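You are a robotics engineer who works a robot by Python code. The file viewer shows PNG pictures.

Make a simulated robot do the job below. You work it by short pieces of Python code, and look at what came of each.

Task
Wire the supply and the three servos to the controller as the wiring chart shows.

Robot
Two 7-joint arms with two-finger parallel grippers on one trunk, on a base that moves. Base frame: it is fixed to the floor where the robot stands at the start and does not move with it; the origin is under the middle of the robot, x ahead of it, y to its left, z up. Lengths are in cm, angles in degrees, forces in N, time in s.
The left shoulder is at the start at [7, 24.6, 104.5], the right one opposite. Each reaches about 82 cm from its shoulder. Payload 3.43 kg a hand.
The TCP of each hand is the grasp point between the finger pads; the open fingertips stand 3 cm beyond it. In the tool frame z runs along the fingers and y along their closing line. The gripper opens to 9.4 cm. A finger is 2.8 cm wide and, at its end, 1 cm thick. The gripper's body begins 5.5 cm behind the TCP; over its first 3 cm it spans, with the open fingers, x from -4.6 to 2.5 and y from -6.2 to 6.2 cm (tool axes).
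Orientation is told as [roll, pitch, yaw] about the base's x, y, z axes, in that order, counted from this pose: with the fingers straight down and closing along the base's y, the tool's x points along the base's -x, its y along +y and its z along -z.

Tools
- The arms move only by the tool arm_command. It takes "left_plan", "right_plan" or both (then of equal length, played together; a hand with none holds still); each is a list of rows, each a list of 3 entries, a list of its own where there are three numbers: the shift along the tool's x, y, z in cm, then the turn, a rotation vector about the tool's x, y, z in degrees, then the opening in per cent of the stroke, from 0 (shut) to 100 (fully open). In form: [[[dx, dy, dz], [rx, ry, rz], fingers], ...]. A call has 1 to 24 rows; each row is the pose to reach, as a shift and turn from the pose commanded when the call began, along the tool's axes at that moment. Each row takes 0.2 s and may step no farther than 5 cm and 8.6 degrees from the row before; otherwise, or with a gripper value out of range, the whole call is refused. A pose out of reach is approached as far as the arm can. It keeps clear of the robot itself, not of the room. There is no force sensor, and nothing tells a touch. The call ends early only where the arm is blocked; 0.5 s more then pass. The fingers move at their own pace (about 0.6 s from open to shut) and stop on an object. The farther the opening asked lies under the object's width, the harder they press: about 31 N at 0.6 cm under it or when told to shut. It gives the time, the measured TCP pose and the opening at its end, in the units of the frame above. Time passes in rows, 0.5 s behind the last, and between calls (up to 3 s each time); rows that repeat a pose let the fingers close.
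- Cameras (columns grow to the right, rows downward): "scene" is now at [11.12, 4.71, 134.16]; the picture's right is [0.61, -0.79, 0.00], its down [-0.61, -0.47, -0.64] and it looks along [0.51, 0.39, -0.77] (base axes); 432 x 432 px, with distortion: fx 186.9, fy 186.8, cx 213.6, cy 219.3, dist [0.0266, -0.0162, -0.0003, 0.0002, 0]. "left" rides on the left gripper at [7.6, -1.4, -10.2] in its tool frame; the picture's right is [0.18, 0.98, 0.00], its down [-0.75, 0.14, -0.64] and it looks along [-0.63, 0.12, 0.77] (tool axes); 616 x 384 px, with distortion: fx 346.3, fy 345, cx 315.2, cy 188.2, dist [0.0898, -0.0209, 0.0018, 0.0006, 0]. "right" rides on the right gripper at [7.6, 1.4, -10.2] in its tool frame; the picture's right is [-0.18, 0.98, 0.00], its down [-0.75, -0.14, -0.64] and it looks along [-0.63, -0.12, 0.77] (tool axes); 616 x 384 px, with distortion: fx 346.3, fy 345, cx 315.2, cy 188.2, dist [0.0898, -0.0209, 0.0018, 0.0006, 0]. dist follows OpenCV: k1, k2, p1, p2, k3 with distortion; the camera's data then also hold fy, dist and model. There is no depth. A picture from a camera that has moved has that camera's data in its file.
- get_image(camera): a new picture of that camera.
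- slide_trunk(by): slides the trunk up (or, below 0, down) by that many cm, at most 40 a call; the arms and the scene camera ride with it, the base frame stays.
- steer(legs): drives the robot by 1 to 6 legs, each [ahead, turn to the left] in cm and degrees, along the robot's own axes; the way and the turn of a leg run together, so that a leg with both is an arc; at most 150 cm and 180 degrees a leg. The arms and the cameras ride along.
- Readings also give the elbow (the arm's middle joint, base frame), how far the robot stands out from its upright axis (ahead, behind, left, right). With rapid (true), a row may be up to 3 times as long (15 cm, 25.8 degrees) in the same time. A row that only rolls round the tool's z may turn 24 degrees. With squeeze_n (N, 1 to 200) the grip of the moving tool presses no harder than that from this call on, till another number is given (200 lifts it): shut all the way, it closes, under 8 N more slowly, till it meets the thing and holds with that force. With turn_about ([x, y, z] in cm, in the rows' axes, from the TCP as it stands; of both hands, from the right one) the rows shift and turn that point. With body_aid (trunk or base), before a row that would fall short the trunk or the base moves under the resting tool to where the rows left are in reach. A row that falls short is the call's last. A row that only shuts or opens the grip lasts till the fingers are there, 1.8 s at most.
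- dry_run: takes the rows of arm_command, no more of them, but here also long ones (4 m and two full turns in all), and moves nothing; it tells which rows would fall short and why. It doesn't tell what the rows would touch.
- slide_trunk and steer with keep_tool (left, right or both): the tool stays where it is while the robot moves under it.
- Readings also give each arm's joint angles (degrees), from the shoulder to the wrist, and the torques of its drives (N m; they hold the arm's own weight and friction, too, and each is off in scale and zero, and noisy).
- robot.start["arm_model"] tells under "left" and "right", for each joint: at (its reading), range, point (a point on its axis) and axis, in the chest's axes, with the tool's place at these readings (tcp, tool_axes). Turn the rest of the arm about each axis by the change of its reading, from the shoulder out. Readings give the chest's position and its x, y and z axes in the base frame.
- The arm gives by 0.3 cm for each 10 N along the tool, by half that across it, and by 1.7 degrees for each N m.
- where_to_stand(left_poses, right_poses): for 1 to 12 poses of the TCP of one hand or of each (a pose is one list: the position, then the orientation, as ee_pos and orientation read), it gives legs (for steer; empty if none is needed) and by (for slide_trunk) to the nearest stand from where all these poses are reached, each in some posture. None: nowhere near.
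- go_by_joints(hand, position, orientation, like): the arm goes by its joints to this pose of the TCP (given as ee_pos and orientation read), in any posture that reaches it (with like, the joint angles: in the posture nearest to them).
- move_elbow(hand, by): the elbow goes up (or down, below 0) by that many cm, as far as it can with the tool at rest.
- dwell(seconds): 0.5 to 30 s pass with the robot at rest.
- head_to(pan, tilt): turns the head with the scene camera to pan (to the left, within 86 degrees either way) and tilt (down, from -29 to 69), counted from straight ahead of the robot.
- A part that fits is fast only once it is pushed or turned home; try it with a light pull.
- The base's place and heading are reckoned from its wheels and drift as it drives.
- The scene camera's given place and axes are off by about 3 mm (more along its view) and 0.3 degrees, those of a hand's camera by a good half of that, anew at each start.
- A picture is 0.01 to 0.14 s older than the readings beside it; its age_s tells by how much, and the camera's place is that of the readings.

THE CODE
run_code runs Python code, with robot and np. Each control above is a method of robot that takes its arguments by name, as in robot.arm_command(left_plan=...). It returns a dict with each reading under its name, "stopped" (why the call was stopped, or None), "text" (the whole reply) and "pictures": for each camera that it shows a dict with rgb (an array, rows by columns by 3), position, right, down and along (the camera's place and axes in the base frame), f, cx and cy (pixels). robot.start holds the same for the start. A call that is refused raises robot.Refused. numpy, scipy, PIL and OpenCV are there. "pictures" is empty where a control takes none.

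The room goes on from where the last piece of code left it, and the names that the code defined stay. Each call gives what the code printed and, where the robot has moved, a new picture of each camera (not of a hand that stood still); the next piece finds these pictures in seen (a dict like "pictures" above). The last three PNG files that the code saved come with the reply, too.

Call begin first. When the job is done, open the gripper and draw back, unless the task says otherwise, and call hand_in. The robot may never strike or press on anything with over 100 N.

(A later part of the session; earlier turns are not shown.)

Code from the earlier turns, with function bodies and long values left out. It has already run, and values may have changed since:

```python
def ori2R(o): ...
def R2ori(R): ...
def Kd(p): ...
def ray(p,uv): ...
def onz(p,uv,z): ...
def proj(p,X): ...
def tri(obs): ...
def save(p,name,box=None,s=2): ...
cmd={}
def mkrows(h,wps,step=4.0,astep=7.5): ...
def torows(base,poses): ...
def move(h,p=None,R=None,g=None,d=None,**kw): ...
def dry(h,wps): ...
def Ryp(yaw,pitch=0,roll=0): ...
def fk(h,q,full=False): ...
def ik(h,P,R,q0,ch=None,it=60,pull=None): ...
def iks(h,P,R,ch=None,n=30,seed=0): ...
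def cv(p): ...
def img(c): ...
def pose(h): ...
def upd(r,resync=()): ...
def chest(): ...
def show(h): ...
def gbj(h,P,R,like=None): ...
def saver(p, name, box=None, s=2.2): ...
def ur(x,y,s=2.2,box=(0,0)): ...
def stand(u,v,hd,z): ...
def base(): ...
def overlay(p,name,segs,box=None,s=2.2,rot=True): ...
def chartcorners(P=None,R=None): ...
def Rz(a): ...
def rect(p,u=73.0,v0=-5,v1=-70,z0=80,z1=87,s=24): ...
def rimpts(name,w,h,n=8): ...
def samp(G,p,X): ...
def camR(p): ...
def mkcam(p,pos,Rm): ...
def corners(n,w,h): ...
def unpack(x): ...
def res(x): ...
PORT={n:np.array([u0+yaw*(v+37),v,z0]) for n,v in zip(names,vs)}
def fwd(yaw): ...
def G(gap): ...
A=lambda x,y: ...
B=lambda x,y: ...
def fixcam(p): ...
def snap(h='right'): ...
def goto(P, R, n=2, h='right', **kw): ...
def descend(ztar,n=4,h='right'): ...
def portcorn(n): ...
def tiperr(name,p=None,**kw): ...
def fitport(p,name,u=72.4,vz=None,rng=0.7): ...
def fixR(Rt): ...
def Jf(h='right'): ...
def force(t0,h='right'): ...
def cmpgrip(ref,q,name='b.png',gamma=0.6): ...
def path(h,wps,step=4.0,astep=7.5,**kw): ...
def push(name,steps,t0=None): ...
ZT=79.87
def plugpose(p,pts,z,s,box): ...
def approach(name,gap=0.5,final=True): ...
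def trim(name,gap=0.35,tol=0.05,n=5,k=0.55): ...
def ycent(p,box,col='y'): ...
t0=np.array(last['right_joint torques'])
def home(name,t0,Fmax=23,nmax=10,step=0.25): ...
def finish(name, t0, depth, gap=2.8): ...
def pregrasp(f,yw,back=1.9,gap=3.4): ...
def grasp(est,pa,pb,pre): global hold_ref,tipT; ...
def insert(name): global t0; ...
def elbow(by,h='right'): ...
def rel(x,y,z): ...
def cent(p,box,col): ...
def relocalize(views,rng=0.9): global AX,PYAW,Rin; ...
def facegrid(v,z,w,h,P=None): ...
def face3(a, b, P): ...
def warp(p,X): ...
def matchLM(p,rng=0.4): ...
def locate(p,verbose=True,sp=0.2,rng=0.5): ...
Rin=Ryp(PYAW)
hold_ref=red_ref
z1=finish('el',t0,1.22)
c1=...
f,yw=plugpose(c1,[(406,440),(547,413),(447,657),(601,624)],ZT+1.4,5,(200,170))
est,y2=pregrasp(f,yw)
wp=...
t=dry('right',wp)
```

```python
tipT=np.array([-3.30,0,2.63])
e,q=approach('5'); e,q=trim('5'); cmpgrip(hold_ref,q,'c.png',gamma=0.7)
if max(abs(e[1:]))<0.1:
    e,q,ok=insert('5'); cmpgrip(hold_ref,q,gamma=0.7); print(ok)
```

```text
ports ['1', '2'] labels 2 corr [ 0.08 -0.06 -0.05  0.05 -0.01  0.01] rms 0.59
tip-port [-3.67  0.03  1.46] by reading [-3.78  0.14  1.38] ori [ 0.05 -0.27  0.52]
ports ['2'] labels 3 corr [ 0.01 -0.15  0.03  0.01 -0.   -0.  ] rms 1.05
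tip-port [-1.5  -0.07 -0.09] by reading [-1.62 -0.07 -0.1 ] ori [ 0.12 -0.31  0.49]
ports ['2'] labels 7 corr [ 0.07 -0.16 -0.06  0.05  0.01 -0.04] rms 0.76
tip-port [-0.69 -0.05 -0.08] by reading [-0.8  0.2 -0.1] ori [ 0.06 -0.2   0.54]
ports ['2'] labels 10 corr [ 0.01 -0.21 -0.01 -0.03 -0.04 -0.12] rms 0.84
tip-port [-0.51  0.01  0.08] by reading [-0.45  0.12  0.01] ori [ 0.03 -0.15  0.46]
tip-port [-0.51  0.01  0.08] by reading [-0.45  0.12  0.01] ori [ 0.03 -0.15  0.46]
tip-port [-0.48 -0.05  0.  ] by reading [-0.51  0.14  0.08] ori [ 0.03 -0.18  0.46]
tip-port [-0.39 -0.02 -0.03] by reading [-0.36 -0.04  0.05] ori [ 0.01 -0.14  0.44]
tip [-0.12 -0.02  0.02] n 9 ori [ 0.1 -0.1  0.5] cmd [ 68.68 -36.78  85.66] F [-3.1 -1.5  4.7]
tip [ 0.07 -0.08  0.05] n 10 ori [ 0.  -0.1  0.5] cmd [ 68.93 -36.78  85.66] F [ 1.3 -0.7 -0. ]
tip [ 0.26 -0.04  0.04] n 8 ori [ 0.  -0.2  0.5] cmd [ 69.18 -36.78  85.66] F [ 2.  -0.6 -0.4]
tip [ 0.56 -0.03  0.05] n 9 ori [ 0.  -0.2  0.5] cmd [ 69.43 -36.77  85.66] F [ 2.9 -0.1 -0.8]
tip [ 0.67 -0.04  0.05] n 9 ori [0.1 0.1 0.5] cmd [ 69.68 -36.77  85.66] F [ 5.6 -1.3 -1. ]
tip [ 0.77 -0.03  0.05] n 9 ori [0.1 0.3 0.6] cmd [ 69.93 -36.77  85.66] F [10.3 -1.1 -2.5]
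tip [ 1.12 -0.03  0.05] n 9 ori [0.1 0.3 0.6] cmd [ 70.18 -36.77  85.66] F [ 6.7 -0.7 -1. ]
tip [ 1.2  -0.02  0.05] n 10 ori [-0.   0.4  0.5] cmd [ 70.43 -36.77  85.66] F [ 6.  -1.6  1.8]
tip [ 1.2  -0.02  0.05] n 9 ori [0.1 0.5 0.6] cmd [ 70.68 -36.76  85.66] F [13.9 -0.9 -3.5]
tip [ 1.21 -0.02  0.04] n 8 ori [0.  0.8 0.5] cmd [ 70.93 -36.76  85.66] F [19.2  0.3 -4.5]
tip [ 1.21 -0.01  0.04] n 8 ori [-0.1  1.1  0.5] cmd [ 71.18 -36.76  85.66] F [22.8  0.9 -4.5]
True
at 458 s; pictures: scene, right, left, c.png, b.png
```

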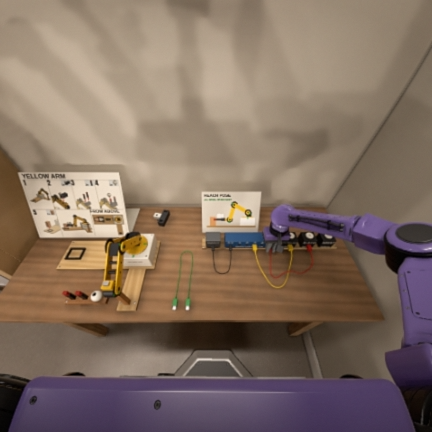

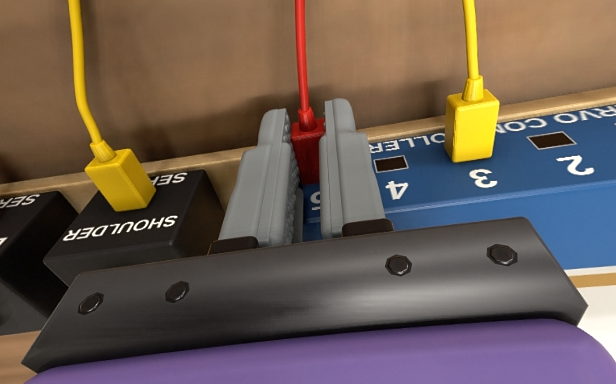

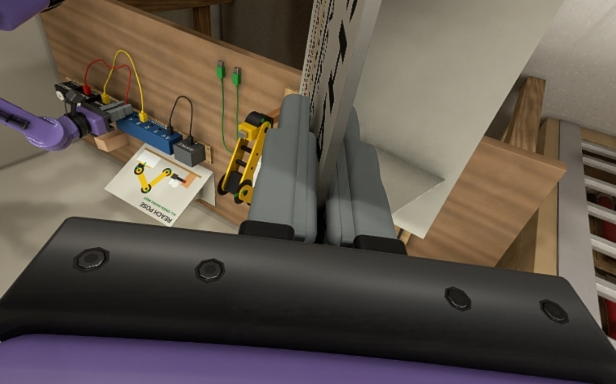

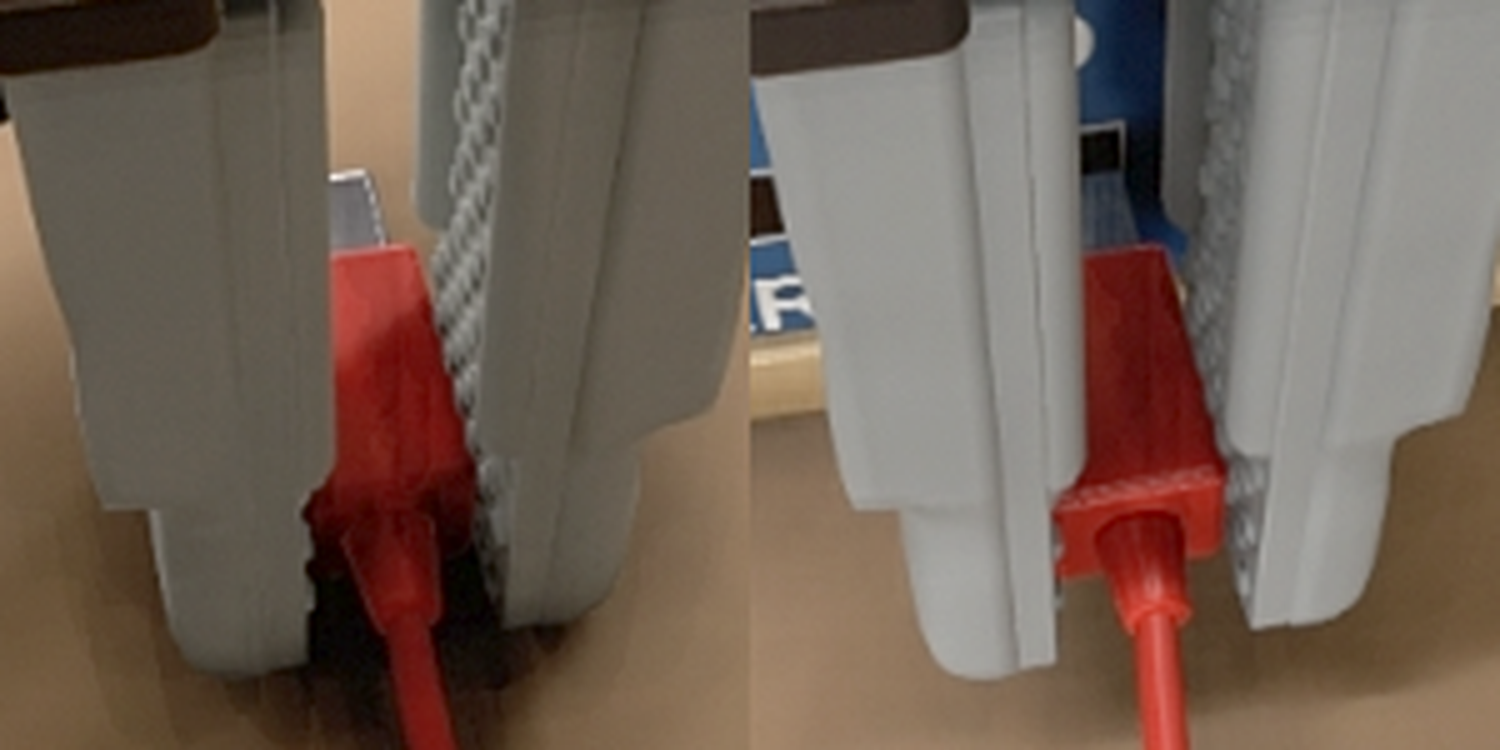

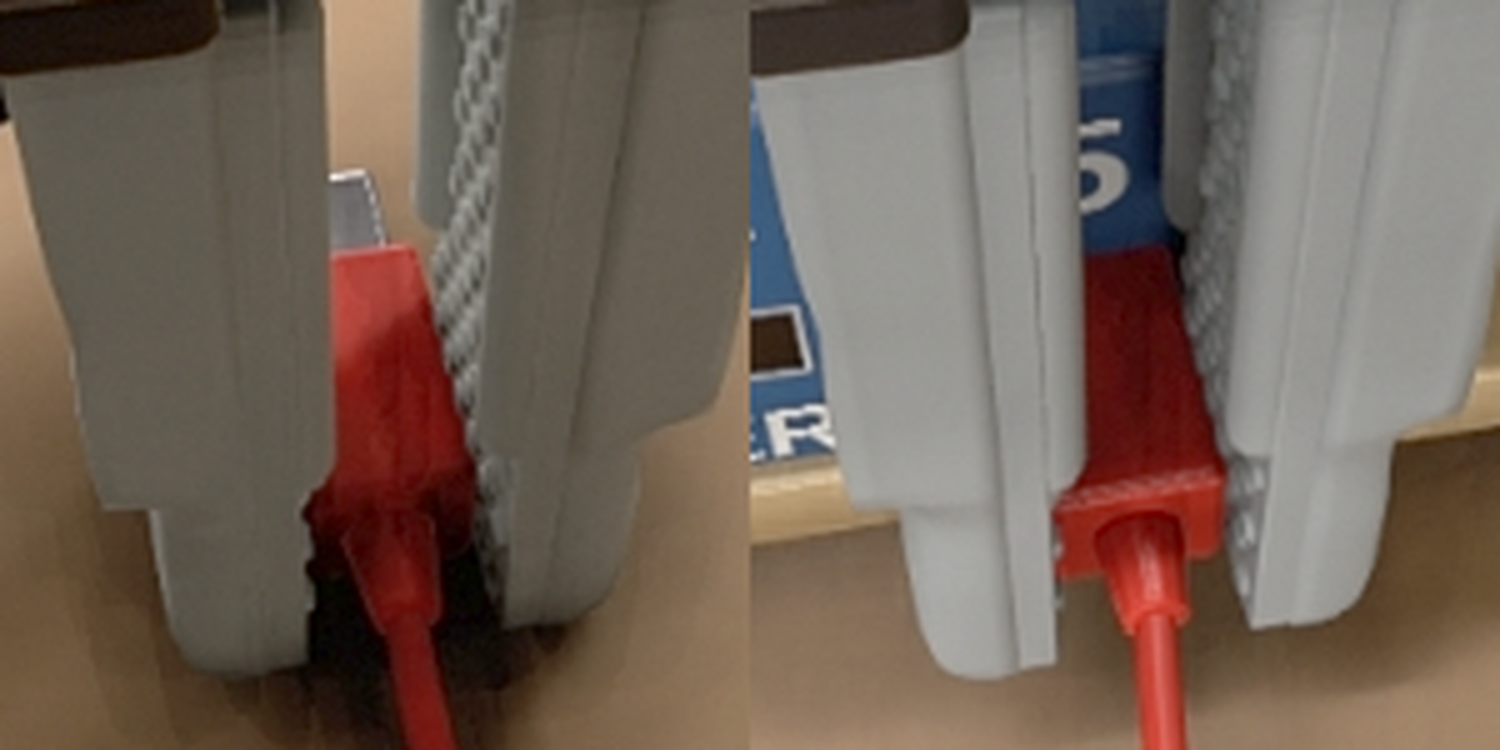

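```python
z1=finish('5',t0,1.2)
if z1:
    wp=[([62,-25,95],Ryp(60),G(3.6)),([54,-10,95],Ryp(130),G(3.6)),([49,-2.8,92],Ryp(180),G(3.6)),([49,-2.8,87.5],Ryp(180),G(3.6))]
    t=dry('right',wp); print(t)
    if 'every row' in t:
        path('right',wp); show('right'); c1=snap(); saver(c1,'a.png',(200,170,420,350),5)
```

```text
tip [ 1.22 -0.01  0.04] n 10 ori [-0.1  0.7  0.6] cmd [ 70.68 -36.76  85.66] F [13.2 -0.6 -1.6]
tip [ 1.21 -0.01  0.05] n 9 ori [-0.1  0.3  0.5] cmd [ 70.18 -36.77  85.66] F [ 2.7 -0.4  0.8]
tip [ 1.21 -0.01  0.05] n 9 ori [ 0.1 -0.1  0.5] cmd [ 69.96 -36.77  85.66] F [-2.3 -0.9  3.4]
tip [ 1.19 -0.01  0.05] n 9 ori [ 0.1 -0.3  0.5] cmd [ 69.74 -36.77  85.66] F [-7.  -1.8  4.1]
tip [ 1.2  -0.01  0.05] n 9 ori [ 0.1 -0.1  0.5] cmd [ 70.04 -36.77  85.66] F [-0.   0.1  0.3]
every row is in reach
right [48.83 -2.71 87.38] [-1.0e-01  1.0e-01  1.8e+02] gap 3.63 q [78.1, 1.1, 70.6, 93.5, -79.2, -84.7, -59.0] elb [ 49.3 -34.7 117.7]
at 470 s; pictures: scene, right, left, a.png
```

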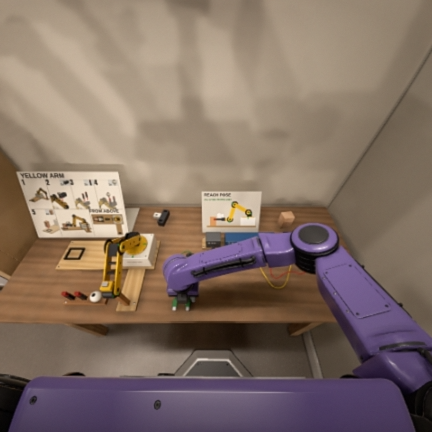

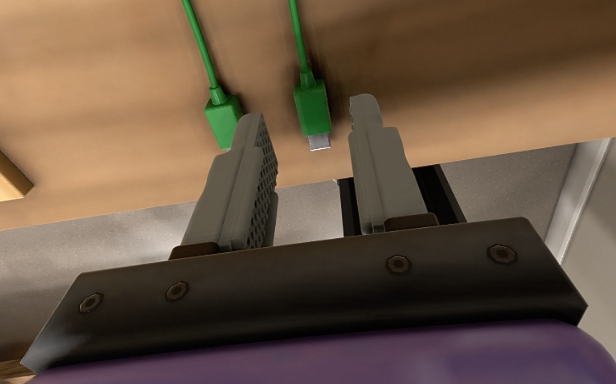

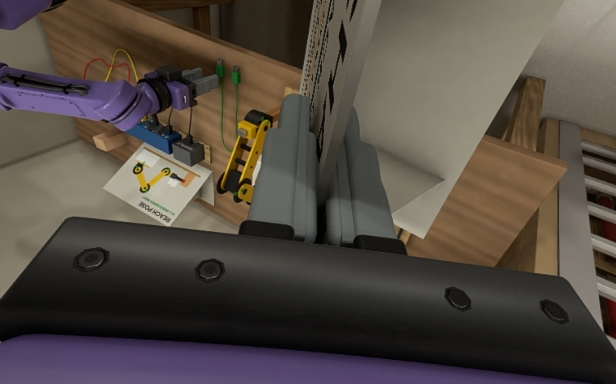

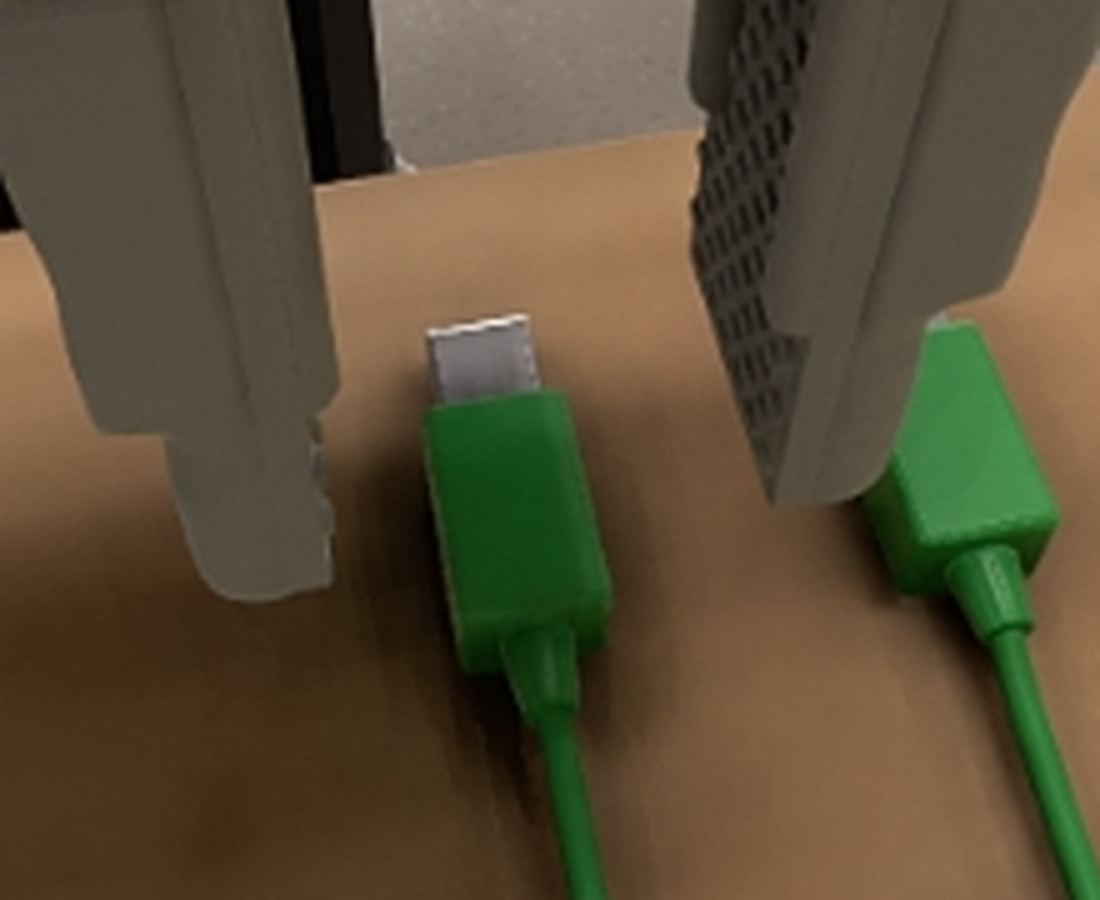

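```python
f,yw=plugpose(c1,[(425,409),(565,388),(458,626),(613,598)],ZT+1.4,5,(200,170))
est,y2=pregrasp(f,yw)
```

```text
front [46.71 -2.53 81.27] yaw 178.8 len 2.49 w 1.55 1.58
offs [[-0.31, 0.23, -0.02], [-0.04, 0.14, 0.0], [-0.19, 0.11, -0.04], [-0.1, 0.22, -0.07], [-0.01, -0.03, 0.04]]
est [48.65 -2.53 83.13]
right [48.77 -2.7  83.19] [-1.000e-01  0.000e+00  1.788e+02] gap 3.38 q [72.1, -0.2, 68.6, 88.0, -85.0, -81.6, -60.5] elb [ 48.5 -33.5 114.9]
at 473 s; pictures: scene, right, a.png
```

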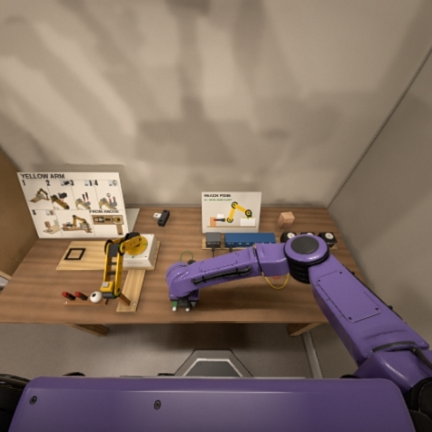

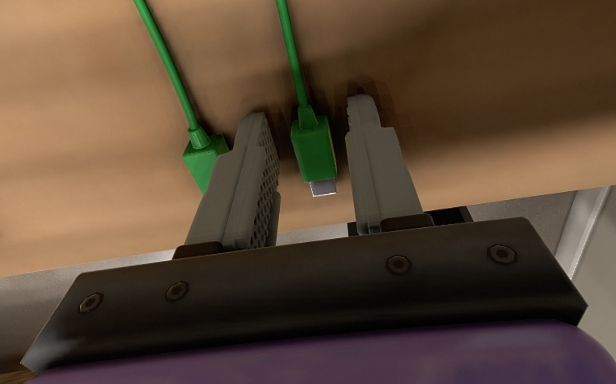

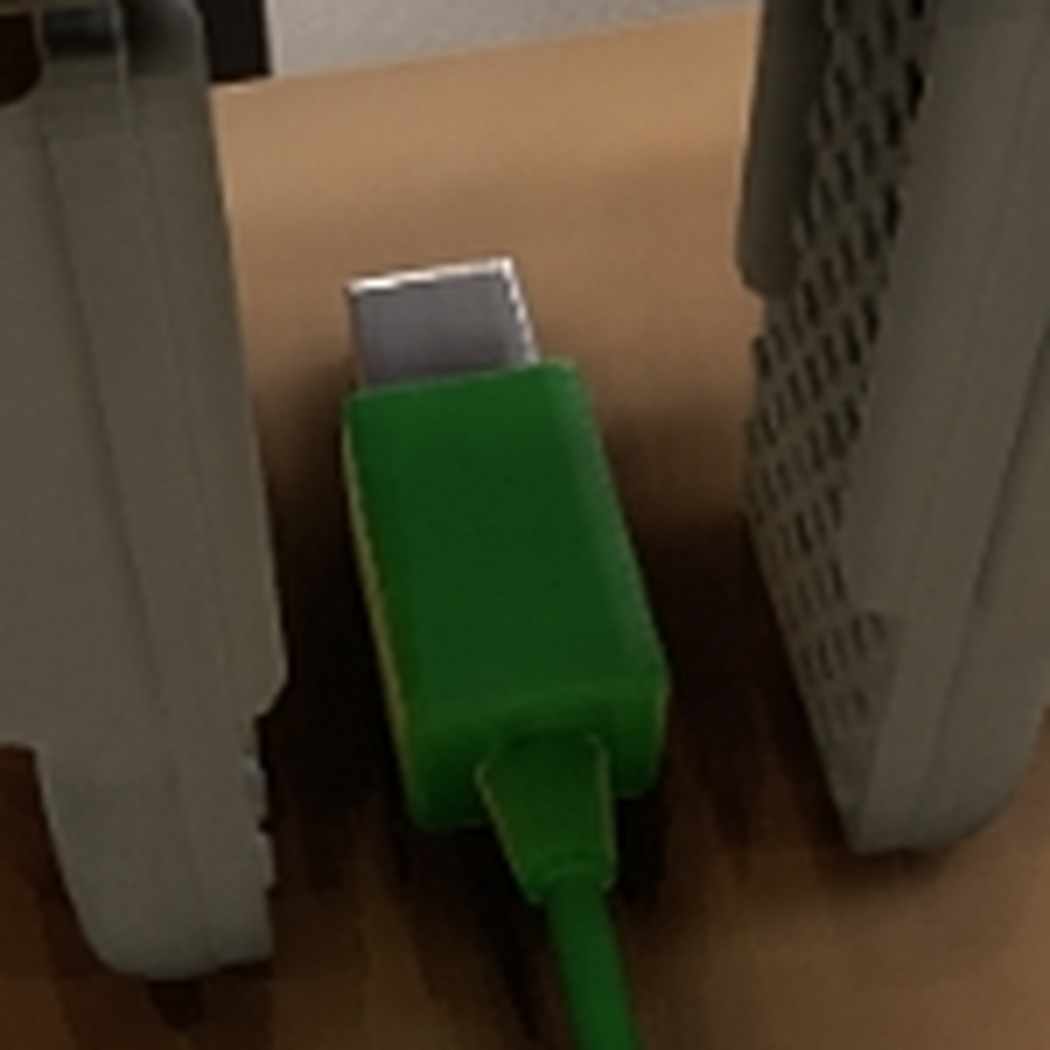

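```python
grasp(est,(347,285),(513,258),y2)
wp=[([50,-2.6,92],Ryp(179),0),([54,-2,106],Ryp(179),0),([54,-2,122],Ryp(179),0),([54,-4,135],Ryp(179),0)]
t=dry('right',wp); print(t)
if 'every row' in t:
    path('right',wp,step=1.3); show('right'); robot.dwell(seconds=1)
    sc=img('scene'); lf=img('left'); save(sc,'a.png',(100,130,300,350),4); save(lf,'b.png',(0,0,300,230),4)
```

```text
[-2.96171986  0.66718463  2.194     ] [-2.99438969 -0.48138763  2.194     ]
[-3.12805477  0.          2.564     ]
right [48.78 -2.66 83.17] [-1.000e-01  0.000e+00  1.788e+02] gap 1.48 q [72.1, -0.3, 68.6, 87.8, -85.0, -81.7, -60.6] elb [ 48.3 -33.5 115.2]
every row is in reach
right [ 53.56  -4.04 135.  ] [-1.000e-01  0.000e+00  1.788e+02] gap 1.48 q [129.4, 1.5, 93.6, 71.2, -3.8, -133.3, -53.5] elb [ 43.7 -34.3 143.5]
at 484 s; pictures: scene, right, c.png, a.png, b.png
```

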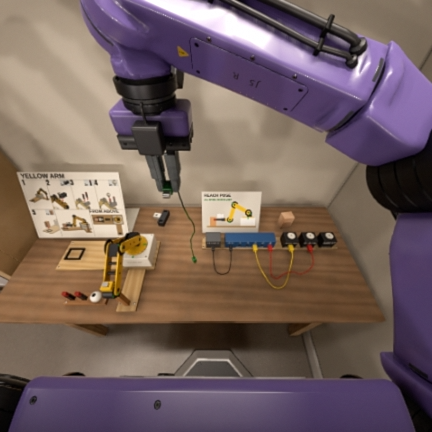

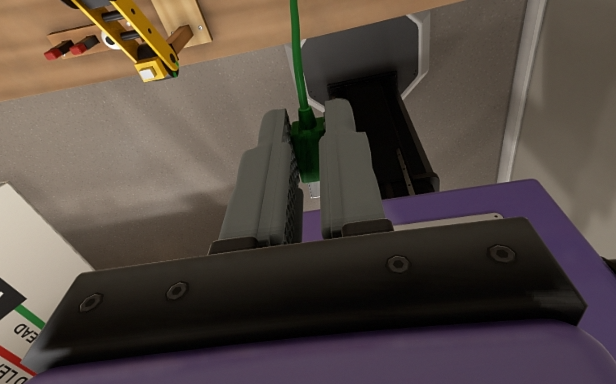

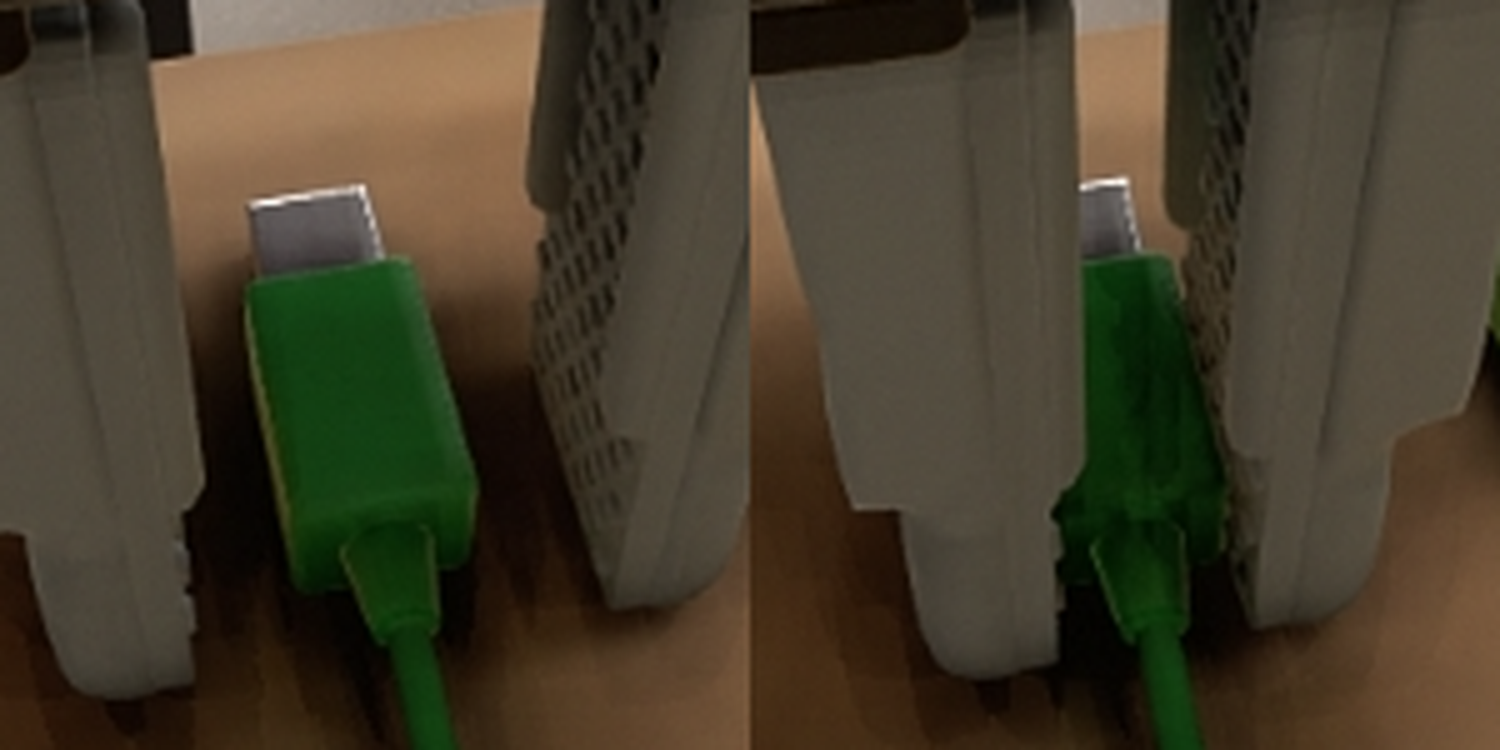

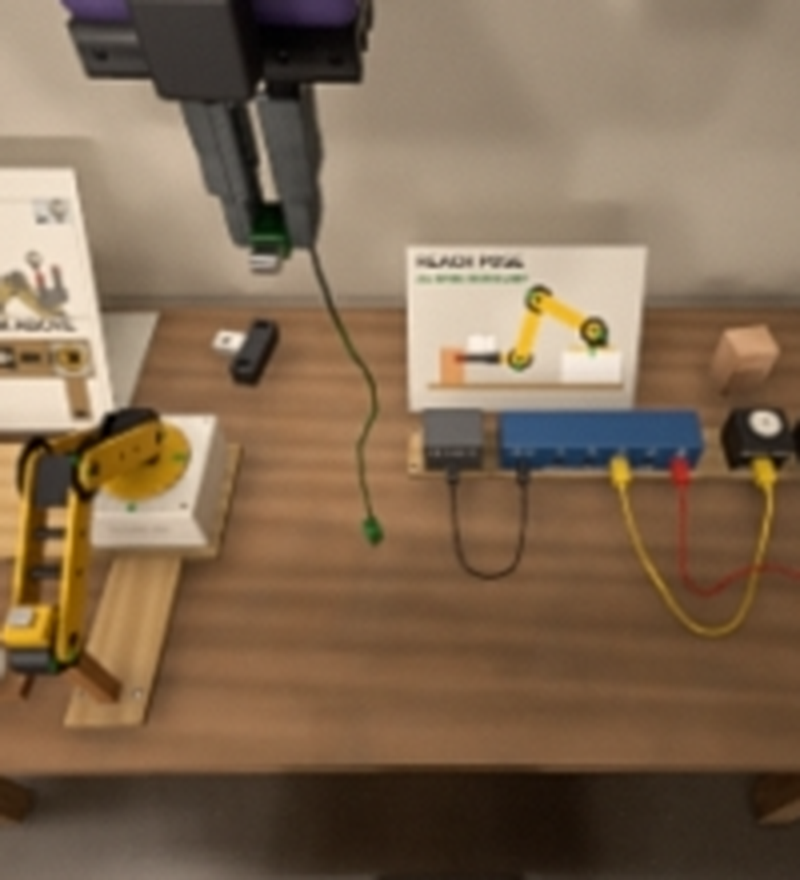

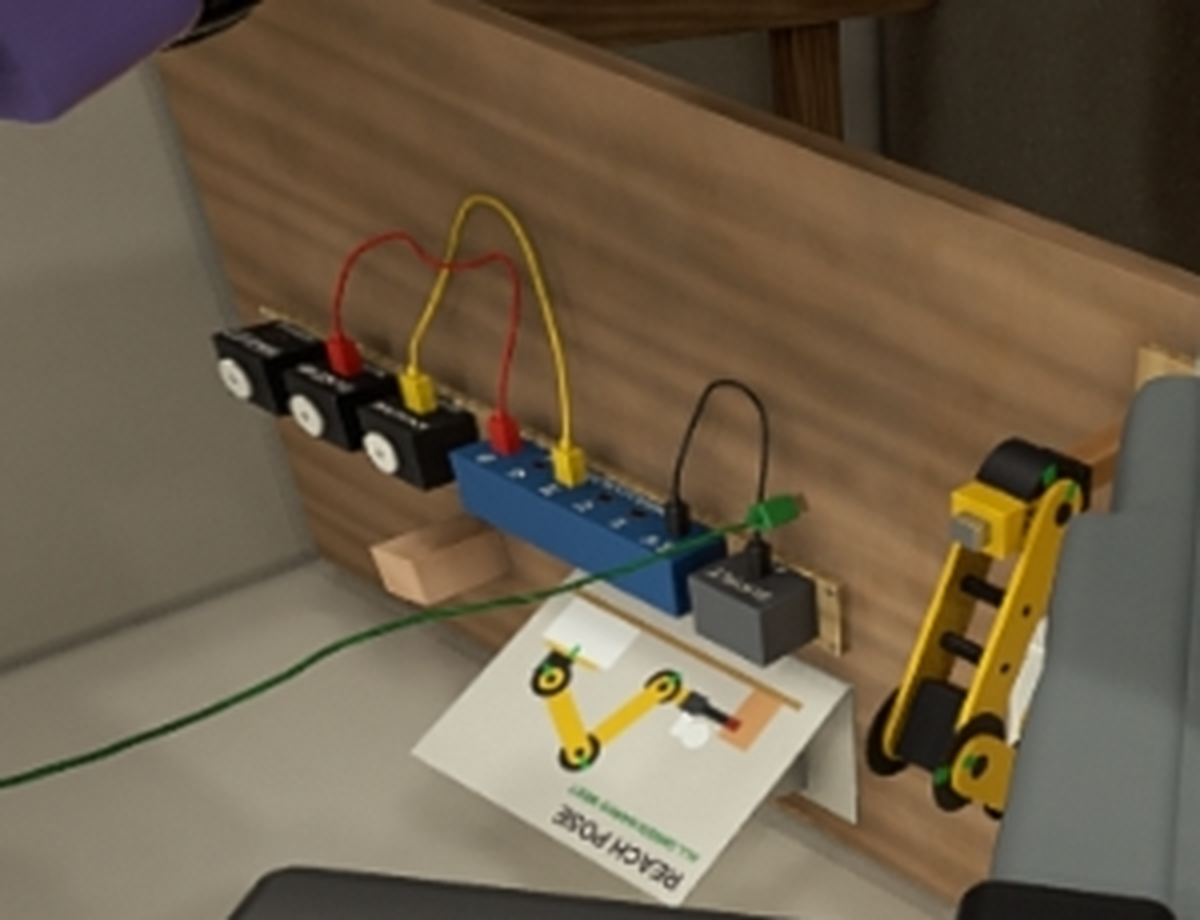

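```python
print(tri([(sc,(100+374/4,130+532/4)),(lf,(775/4,512/4))]))
for w in [([54,-10,135],Ryp(110),0),([54,-14,134],Ryp(50),0),([54,-20,134],Ryp(0),0),([52,-34,131],Ryp(-55),0)]:
    t=dry('right',[w])
    if 'every row' not in t: print(t); break
    path('right',[w],step=1,astep=4); show('right')
robot.dwell(seconds=10)
for i in range(4):
    robot.dwell(seconds=0.5); sc=img('scene'); lf=img('left'); a=cent(sc,(230,280,320,340),'g'); b=cent(lf,(80,0,200,110),'g'); print(a,b, tri([(sc,a),(lf,b)])[0].round(1) if a and b else '')
save(sc,'a.png',(180,200,380,370),5); save(lf,'b.png',(0,0,260,160),5)
```

```text
(array([60.86692599, -4.1625944 , 88.64154417]), [array([-0.2, -0.7]), array([ 0.2, -1.1])])
right [ 53.78 -10.14 135.02] [-3.000e-01 -1.000e-01  1.101e+02] gap 1.48 q [146.3, 11.3, 72.9, 82.5, 3.8, -117.4, -5.6] elb [ 37.9 -39.6 148.6]
right [ 53.71 -14.13 134.06] [-0.2 -0.2 50.2] gap 1.48 q [158.2, 13.4, 57.7, 89.8, 9.0, -108.2, 39.6] elb [ 33.6 -41.2 151.1]
right [ 53.81 -20.33 133.98] [-0.1 -0.2  0.1] gap 1.48 q [156.3, 25.9, 60.4, 97.1, 3.7, -113.0, 92.9] elb [ 33.7 -46.8 149.2]
right [ 51.69 -33.96 130.9 ] [  0.1   0.  -55. ] gap 1.48 q [163.1, 51.4, 51.6, 113.2, -2.9, -121.0, 146.1] elb [ 28.9 -57.6 143.5]
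(264.5, 298.0) (122.9, 39.7) [ 48.7 -30.3  84.7]
(264.5, 298.0) (122.8, 39.8) [ 48.7 -30.2  84.7]
(264.5, 298.0) (122.9, 39.8) [ 48.7 -30.2  84.7]
(264.5, 298.0) (122.8, 39.8) [ 48.7 -30.2  84.7]
at 514 s; pictures: scene, right, a.png, b.png
```

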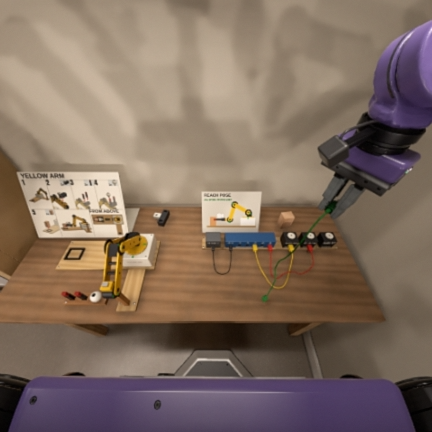

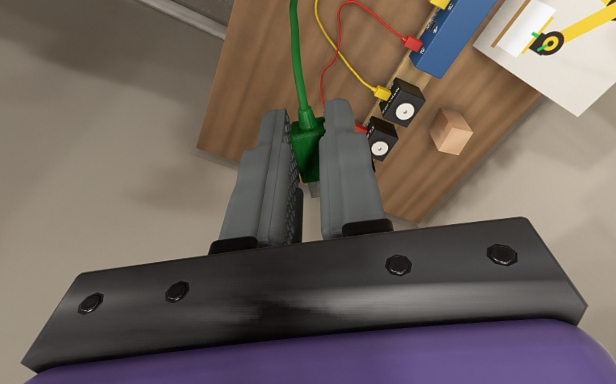

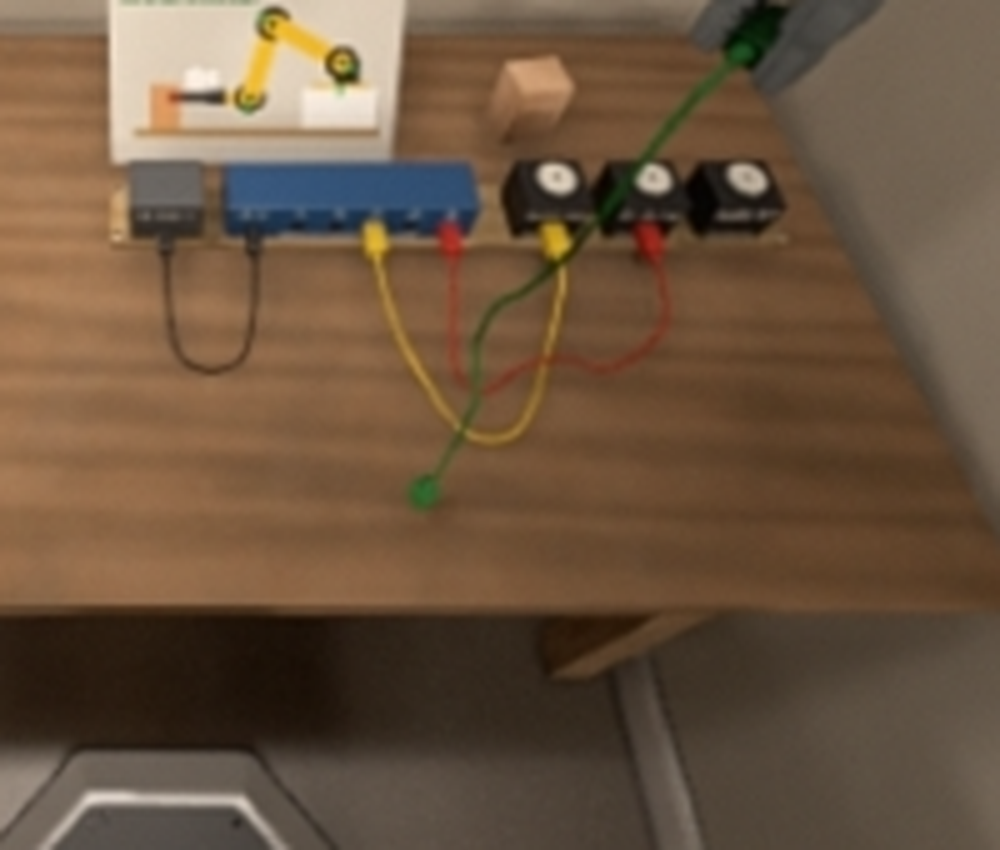

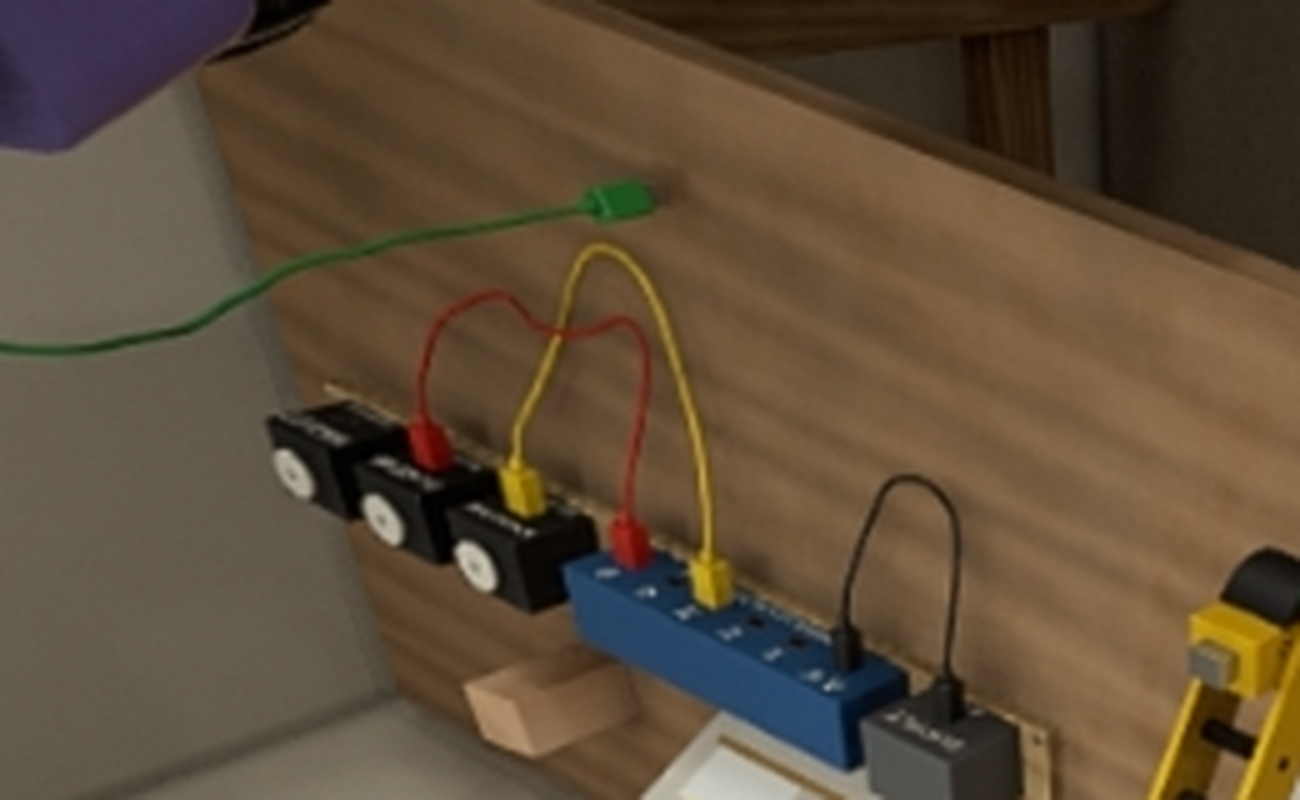

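```python
wp=[([52,-34.5,128.5],Ryp(-57),0),([52.5,-38,126],Ryp(-58),0),([53,-51,118],Ryp(-62),0),([54,-61,104],Ryp(-58),0),([58,-63,93],Ryp(-30),0),([65,-62.3,87],Rin,0)]
t=dry('right',wp); print(t)
if 'every row' in t:
    path('right',wp[:4],step=1.3,astep=5); show('right'); sc0=img('scene')
    path('right',wp[4:],step=1.3,astep=5); show('right')
    sc=img('scene'); save(np.hstack([x['rgb'][200:350,220:380] for x in (sc0,sc)]),'b.png',s=4.5)
    r3=snap(); overlay(r3,'a.png',[[X] for X in PORT.values()])
```

```text
every row is in reach
right [ 53.62 -61.11 104.15] [  0.1  -0.2 -58. ] gap 1.48 q [147.1, 103.8, 37.2, 110.8, -59.0, -119.9, 111.0] elb [ 20.7 -64.7 119.1]
right [ 64.74 -62.59  87.13] [0.1 0.  0.5] gap 1.48 q [103.5, 57.7, 32.5, 72.2, -48.1, -58.5, 15.9] elb [ 38.3 -60.1 126.4]
at 526 s; pictures: scene, right, b.png, a.png
```

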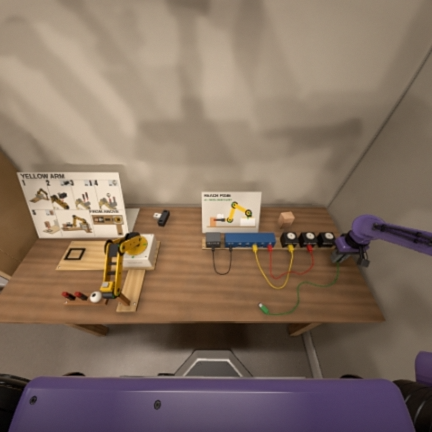

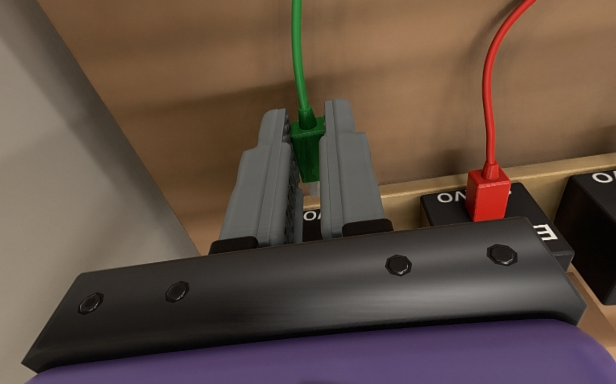

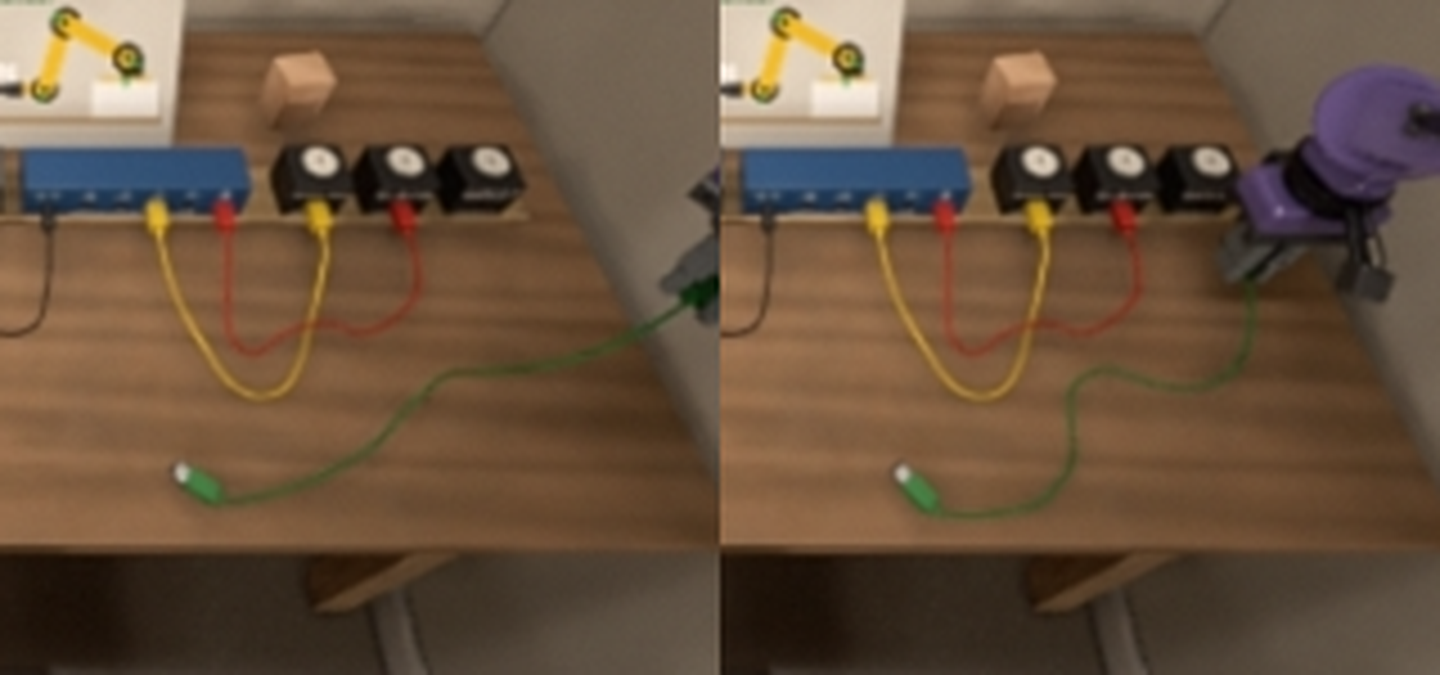

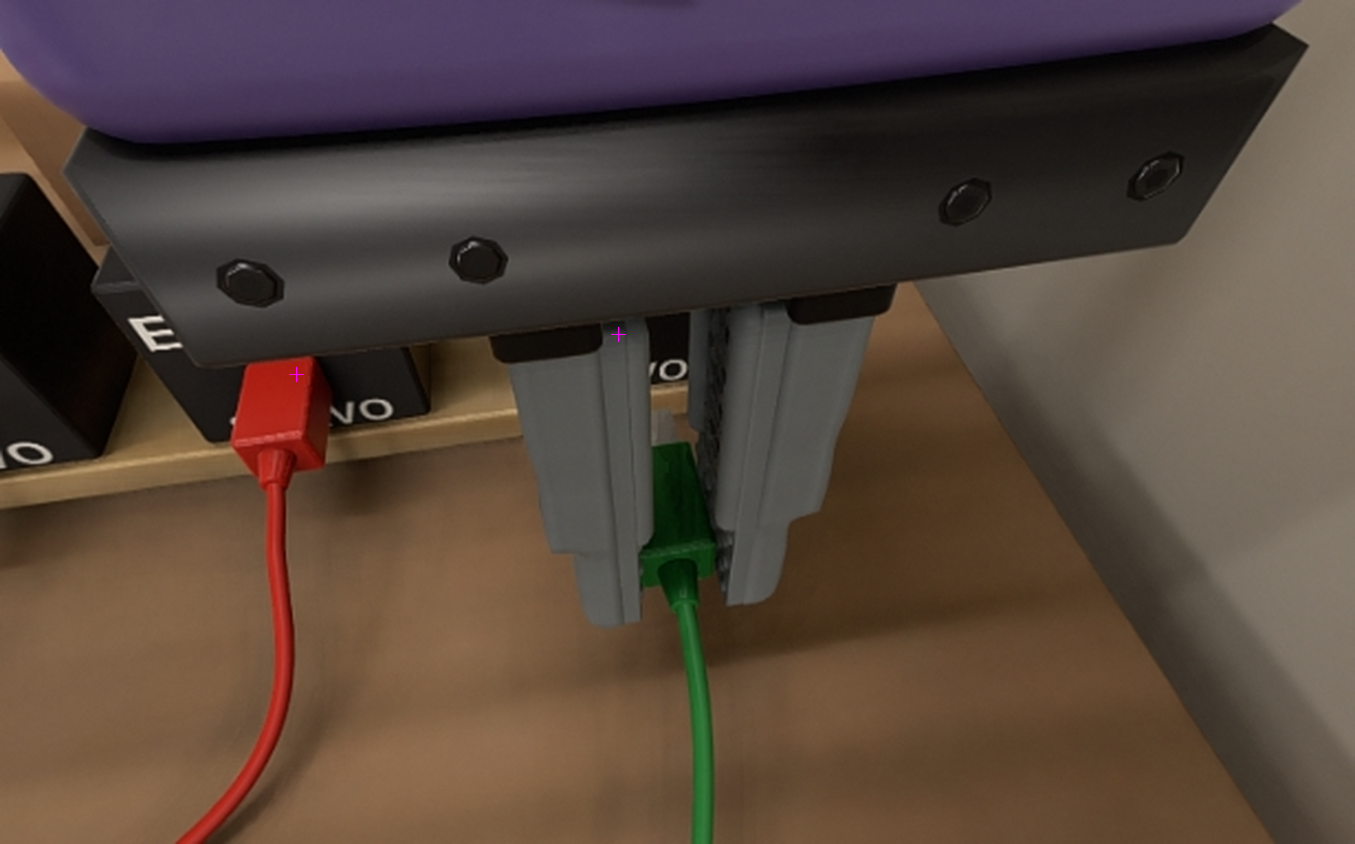

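```python
tipT=np.array([-3.17,0,2.58])
move('right',[67,-62.4,85.9],step=1.5)
e,q=approach('wr'); e,q=trim('wr'); cmpgrip(hold_ref,q,'c.png',gamma=0.6)
```

```text
ports [] labels 2 corr [ 0.12 -0.07  0.01 -0.01 -0.01 -0.01] rms 0.23
tip-port [-2.04 -0.12  0.29] by reading [-2.17 -0.01  0.26] ori [ 0.2  -0.12  0.48]
ports [] labels 2 corr [ 0.05 -0.09 -0.11 -0.01  0.   -0.01] rms 0.24
tip-port [-1.43  0.03 -0.06] by reading [-1.46  0.04  0.03] ori [ 0.18 -0.1   0.52]
ports [] labels 4 corr [ 0.06 -0.19  0.01 -0.03 -0.01 -0.  ] rms 0.3
tip-port [-0.64 -0.02  0.04] by reading [-0.74  0.01  0.06] ori [ 0.2  -0.07  0.43]
ports [] labels 0 corr [0. 0. 0. 0. 0. 0.] rms 0.0
tip-port [-0.64 -0.   -0.11] by reading [-0.55  0.02  0.07] ori [0.18 0.08 0.52]
tip-port [-0.64 -0.   -0.11] by reading [-0.55  0.02  0.07] ori [0.18 0.08 0.52]
tip-port [-0.2  -0.02  0.15] by reading [-0.35  0.05  0.21] ori [ 0.13 -0.14  0.41]
tip-port [-0.26 -0.02 -0.05] by reading [-0.33  0.05 -0.03] ori [ 0.18 -0.1   0.56]
at 530 s; pictures: scene, right, c.png
```

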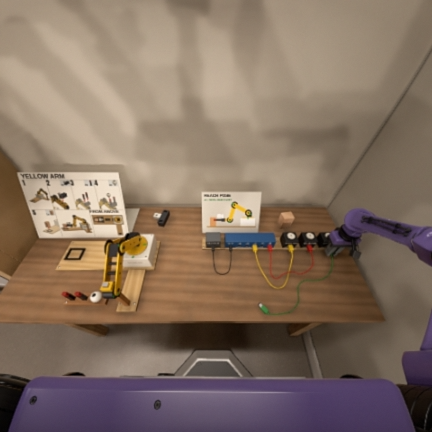

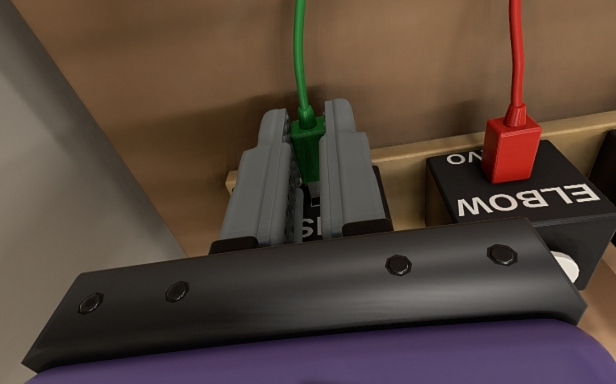

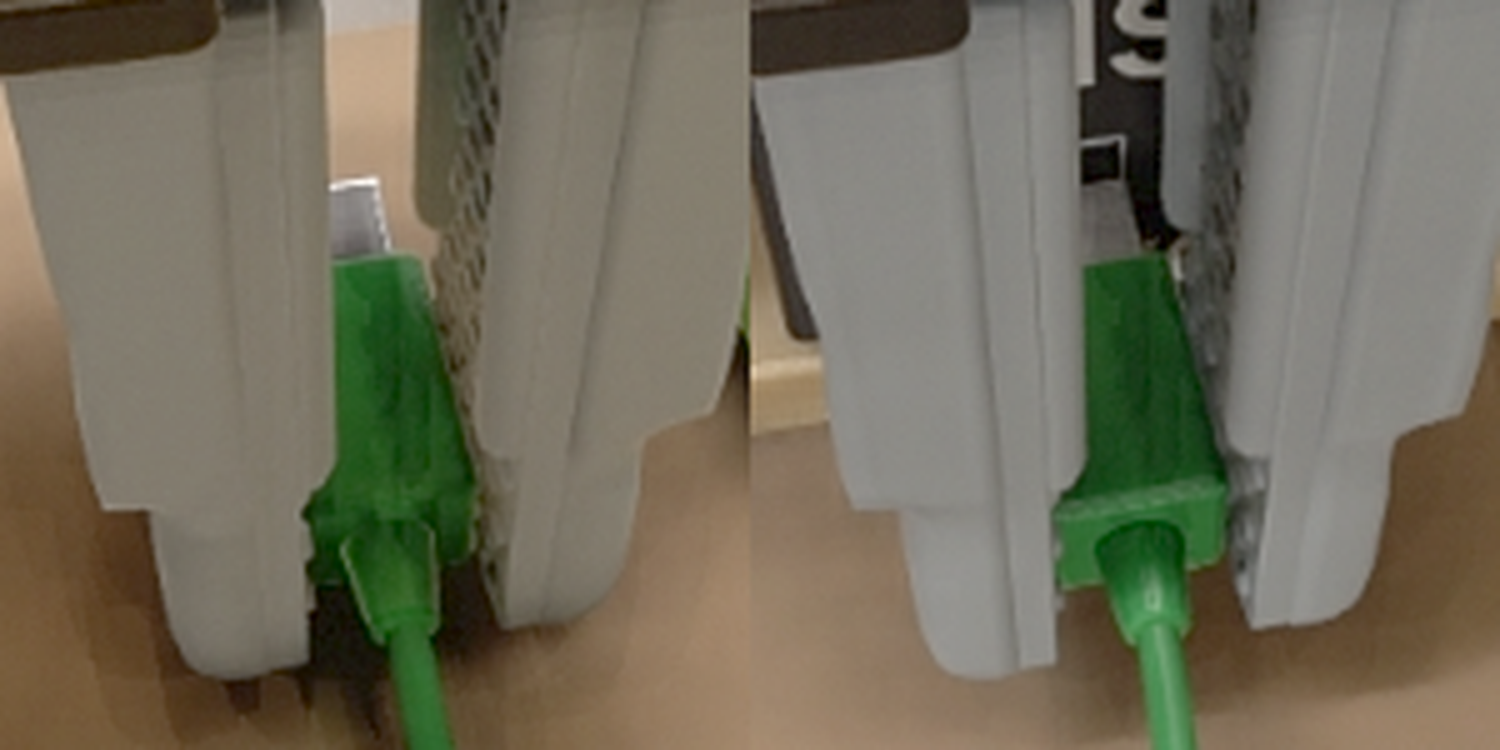

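```python
move('right',d=[0,0.06,0.03])
e,q,ok=insert('wr'); cmpgrip(hold_ref,q,gamma=0.6); print(ok)
```

```text
tip [-0.16  0.05 -0.04] n 3 ori [ 0.2 -0.1  0.4] cmd [ 68.89 -62.22  85.64] F [ 2.  -0.6 -2.7]
tip [0.07 0.08 0.03] n 3 ori [ 0.1 -0.1  0.5] cmd [ 69.14 -62.22  85.64] F [ 0.3  0.  -0.3]
tip [0.22 0.07 0.02] n 3 ori [ 0.1 -0.1  0.4] cmd [ 69.39 -62.21  85.64] F [ 4.3 -0.2 -4.4]
tip [0.3  0.07 0.02] n 3 ori [ 0.  -0.   0.5] cmd [ 69.64 -62.21  85.64] F [ 5.4 -0.4 -4.4]
tip [0.55 0.08 0.01] n 3 ori [0.  0.1 0.4] cmd [ 69.89 -62.21  85.64] F [ 6.7 -0.9 -4.3]
tip [0.64 0.07 0.03] n 2 ori [0.  0.3 0.4] cmd [ 70.14 -62.21  85.64] F [ 7.4  0.2 -3.1]
tip [0.77 0.07 0.02] n 3 ori [0.  0.5 0.5] cmd [ 70.39 -62.21  85.64] F [11.3 -1.3 -4.2]
tip [1.13 0.07 0.05] n 2 ori [0.  0.3 0.5] cmd [ 70.64 -62.2   85.64] F [10.4 -1.2 -5.4]
tip [1.14 0.07 0.05] n 3 ori [0.1 0.6 0.6] cmd [ 70.89 -62.2   85.64] F [14.7 -2.4 -6.1]
tip [1.14 0.06 0.05] n 3 ori [0.1 0.7 0.7] cmd [ 71.14 -62.2   85.64] F [15.6 -3.1 -5.4]
tip [1.15 0.07 0.04] n 3 ori [0.1 1.2 0.6] cmd [ 71.39 -62.2   85.64] F [21.  -3.1 -7.1]
tip [1.16 0.06 0.05] n 3 ori [0.1 1.6 0.7] cmd [ 71.64 -62.2   85.64] F [25.8 -5.3 -6.3]
True
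at 537 s; pictures: scene, right, left, b.png
```

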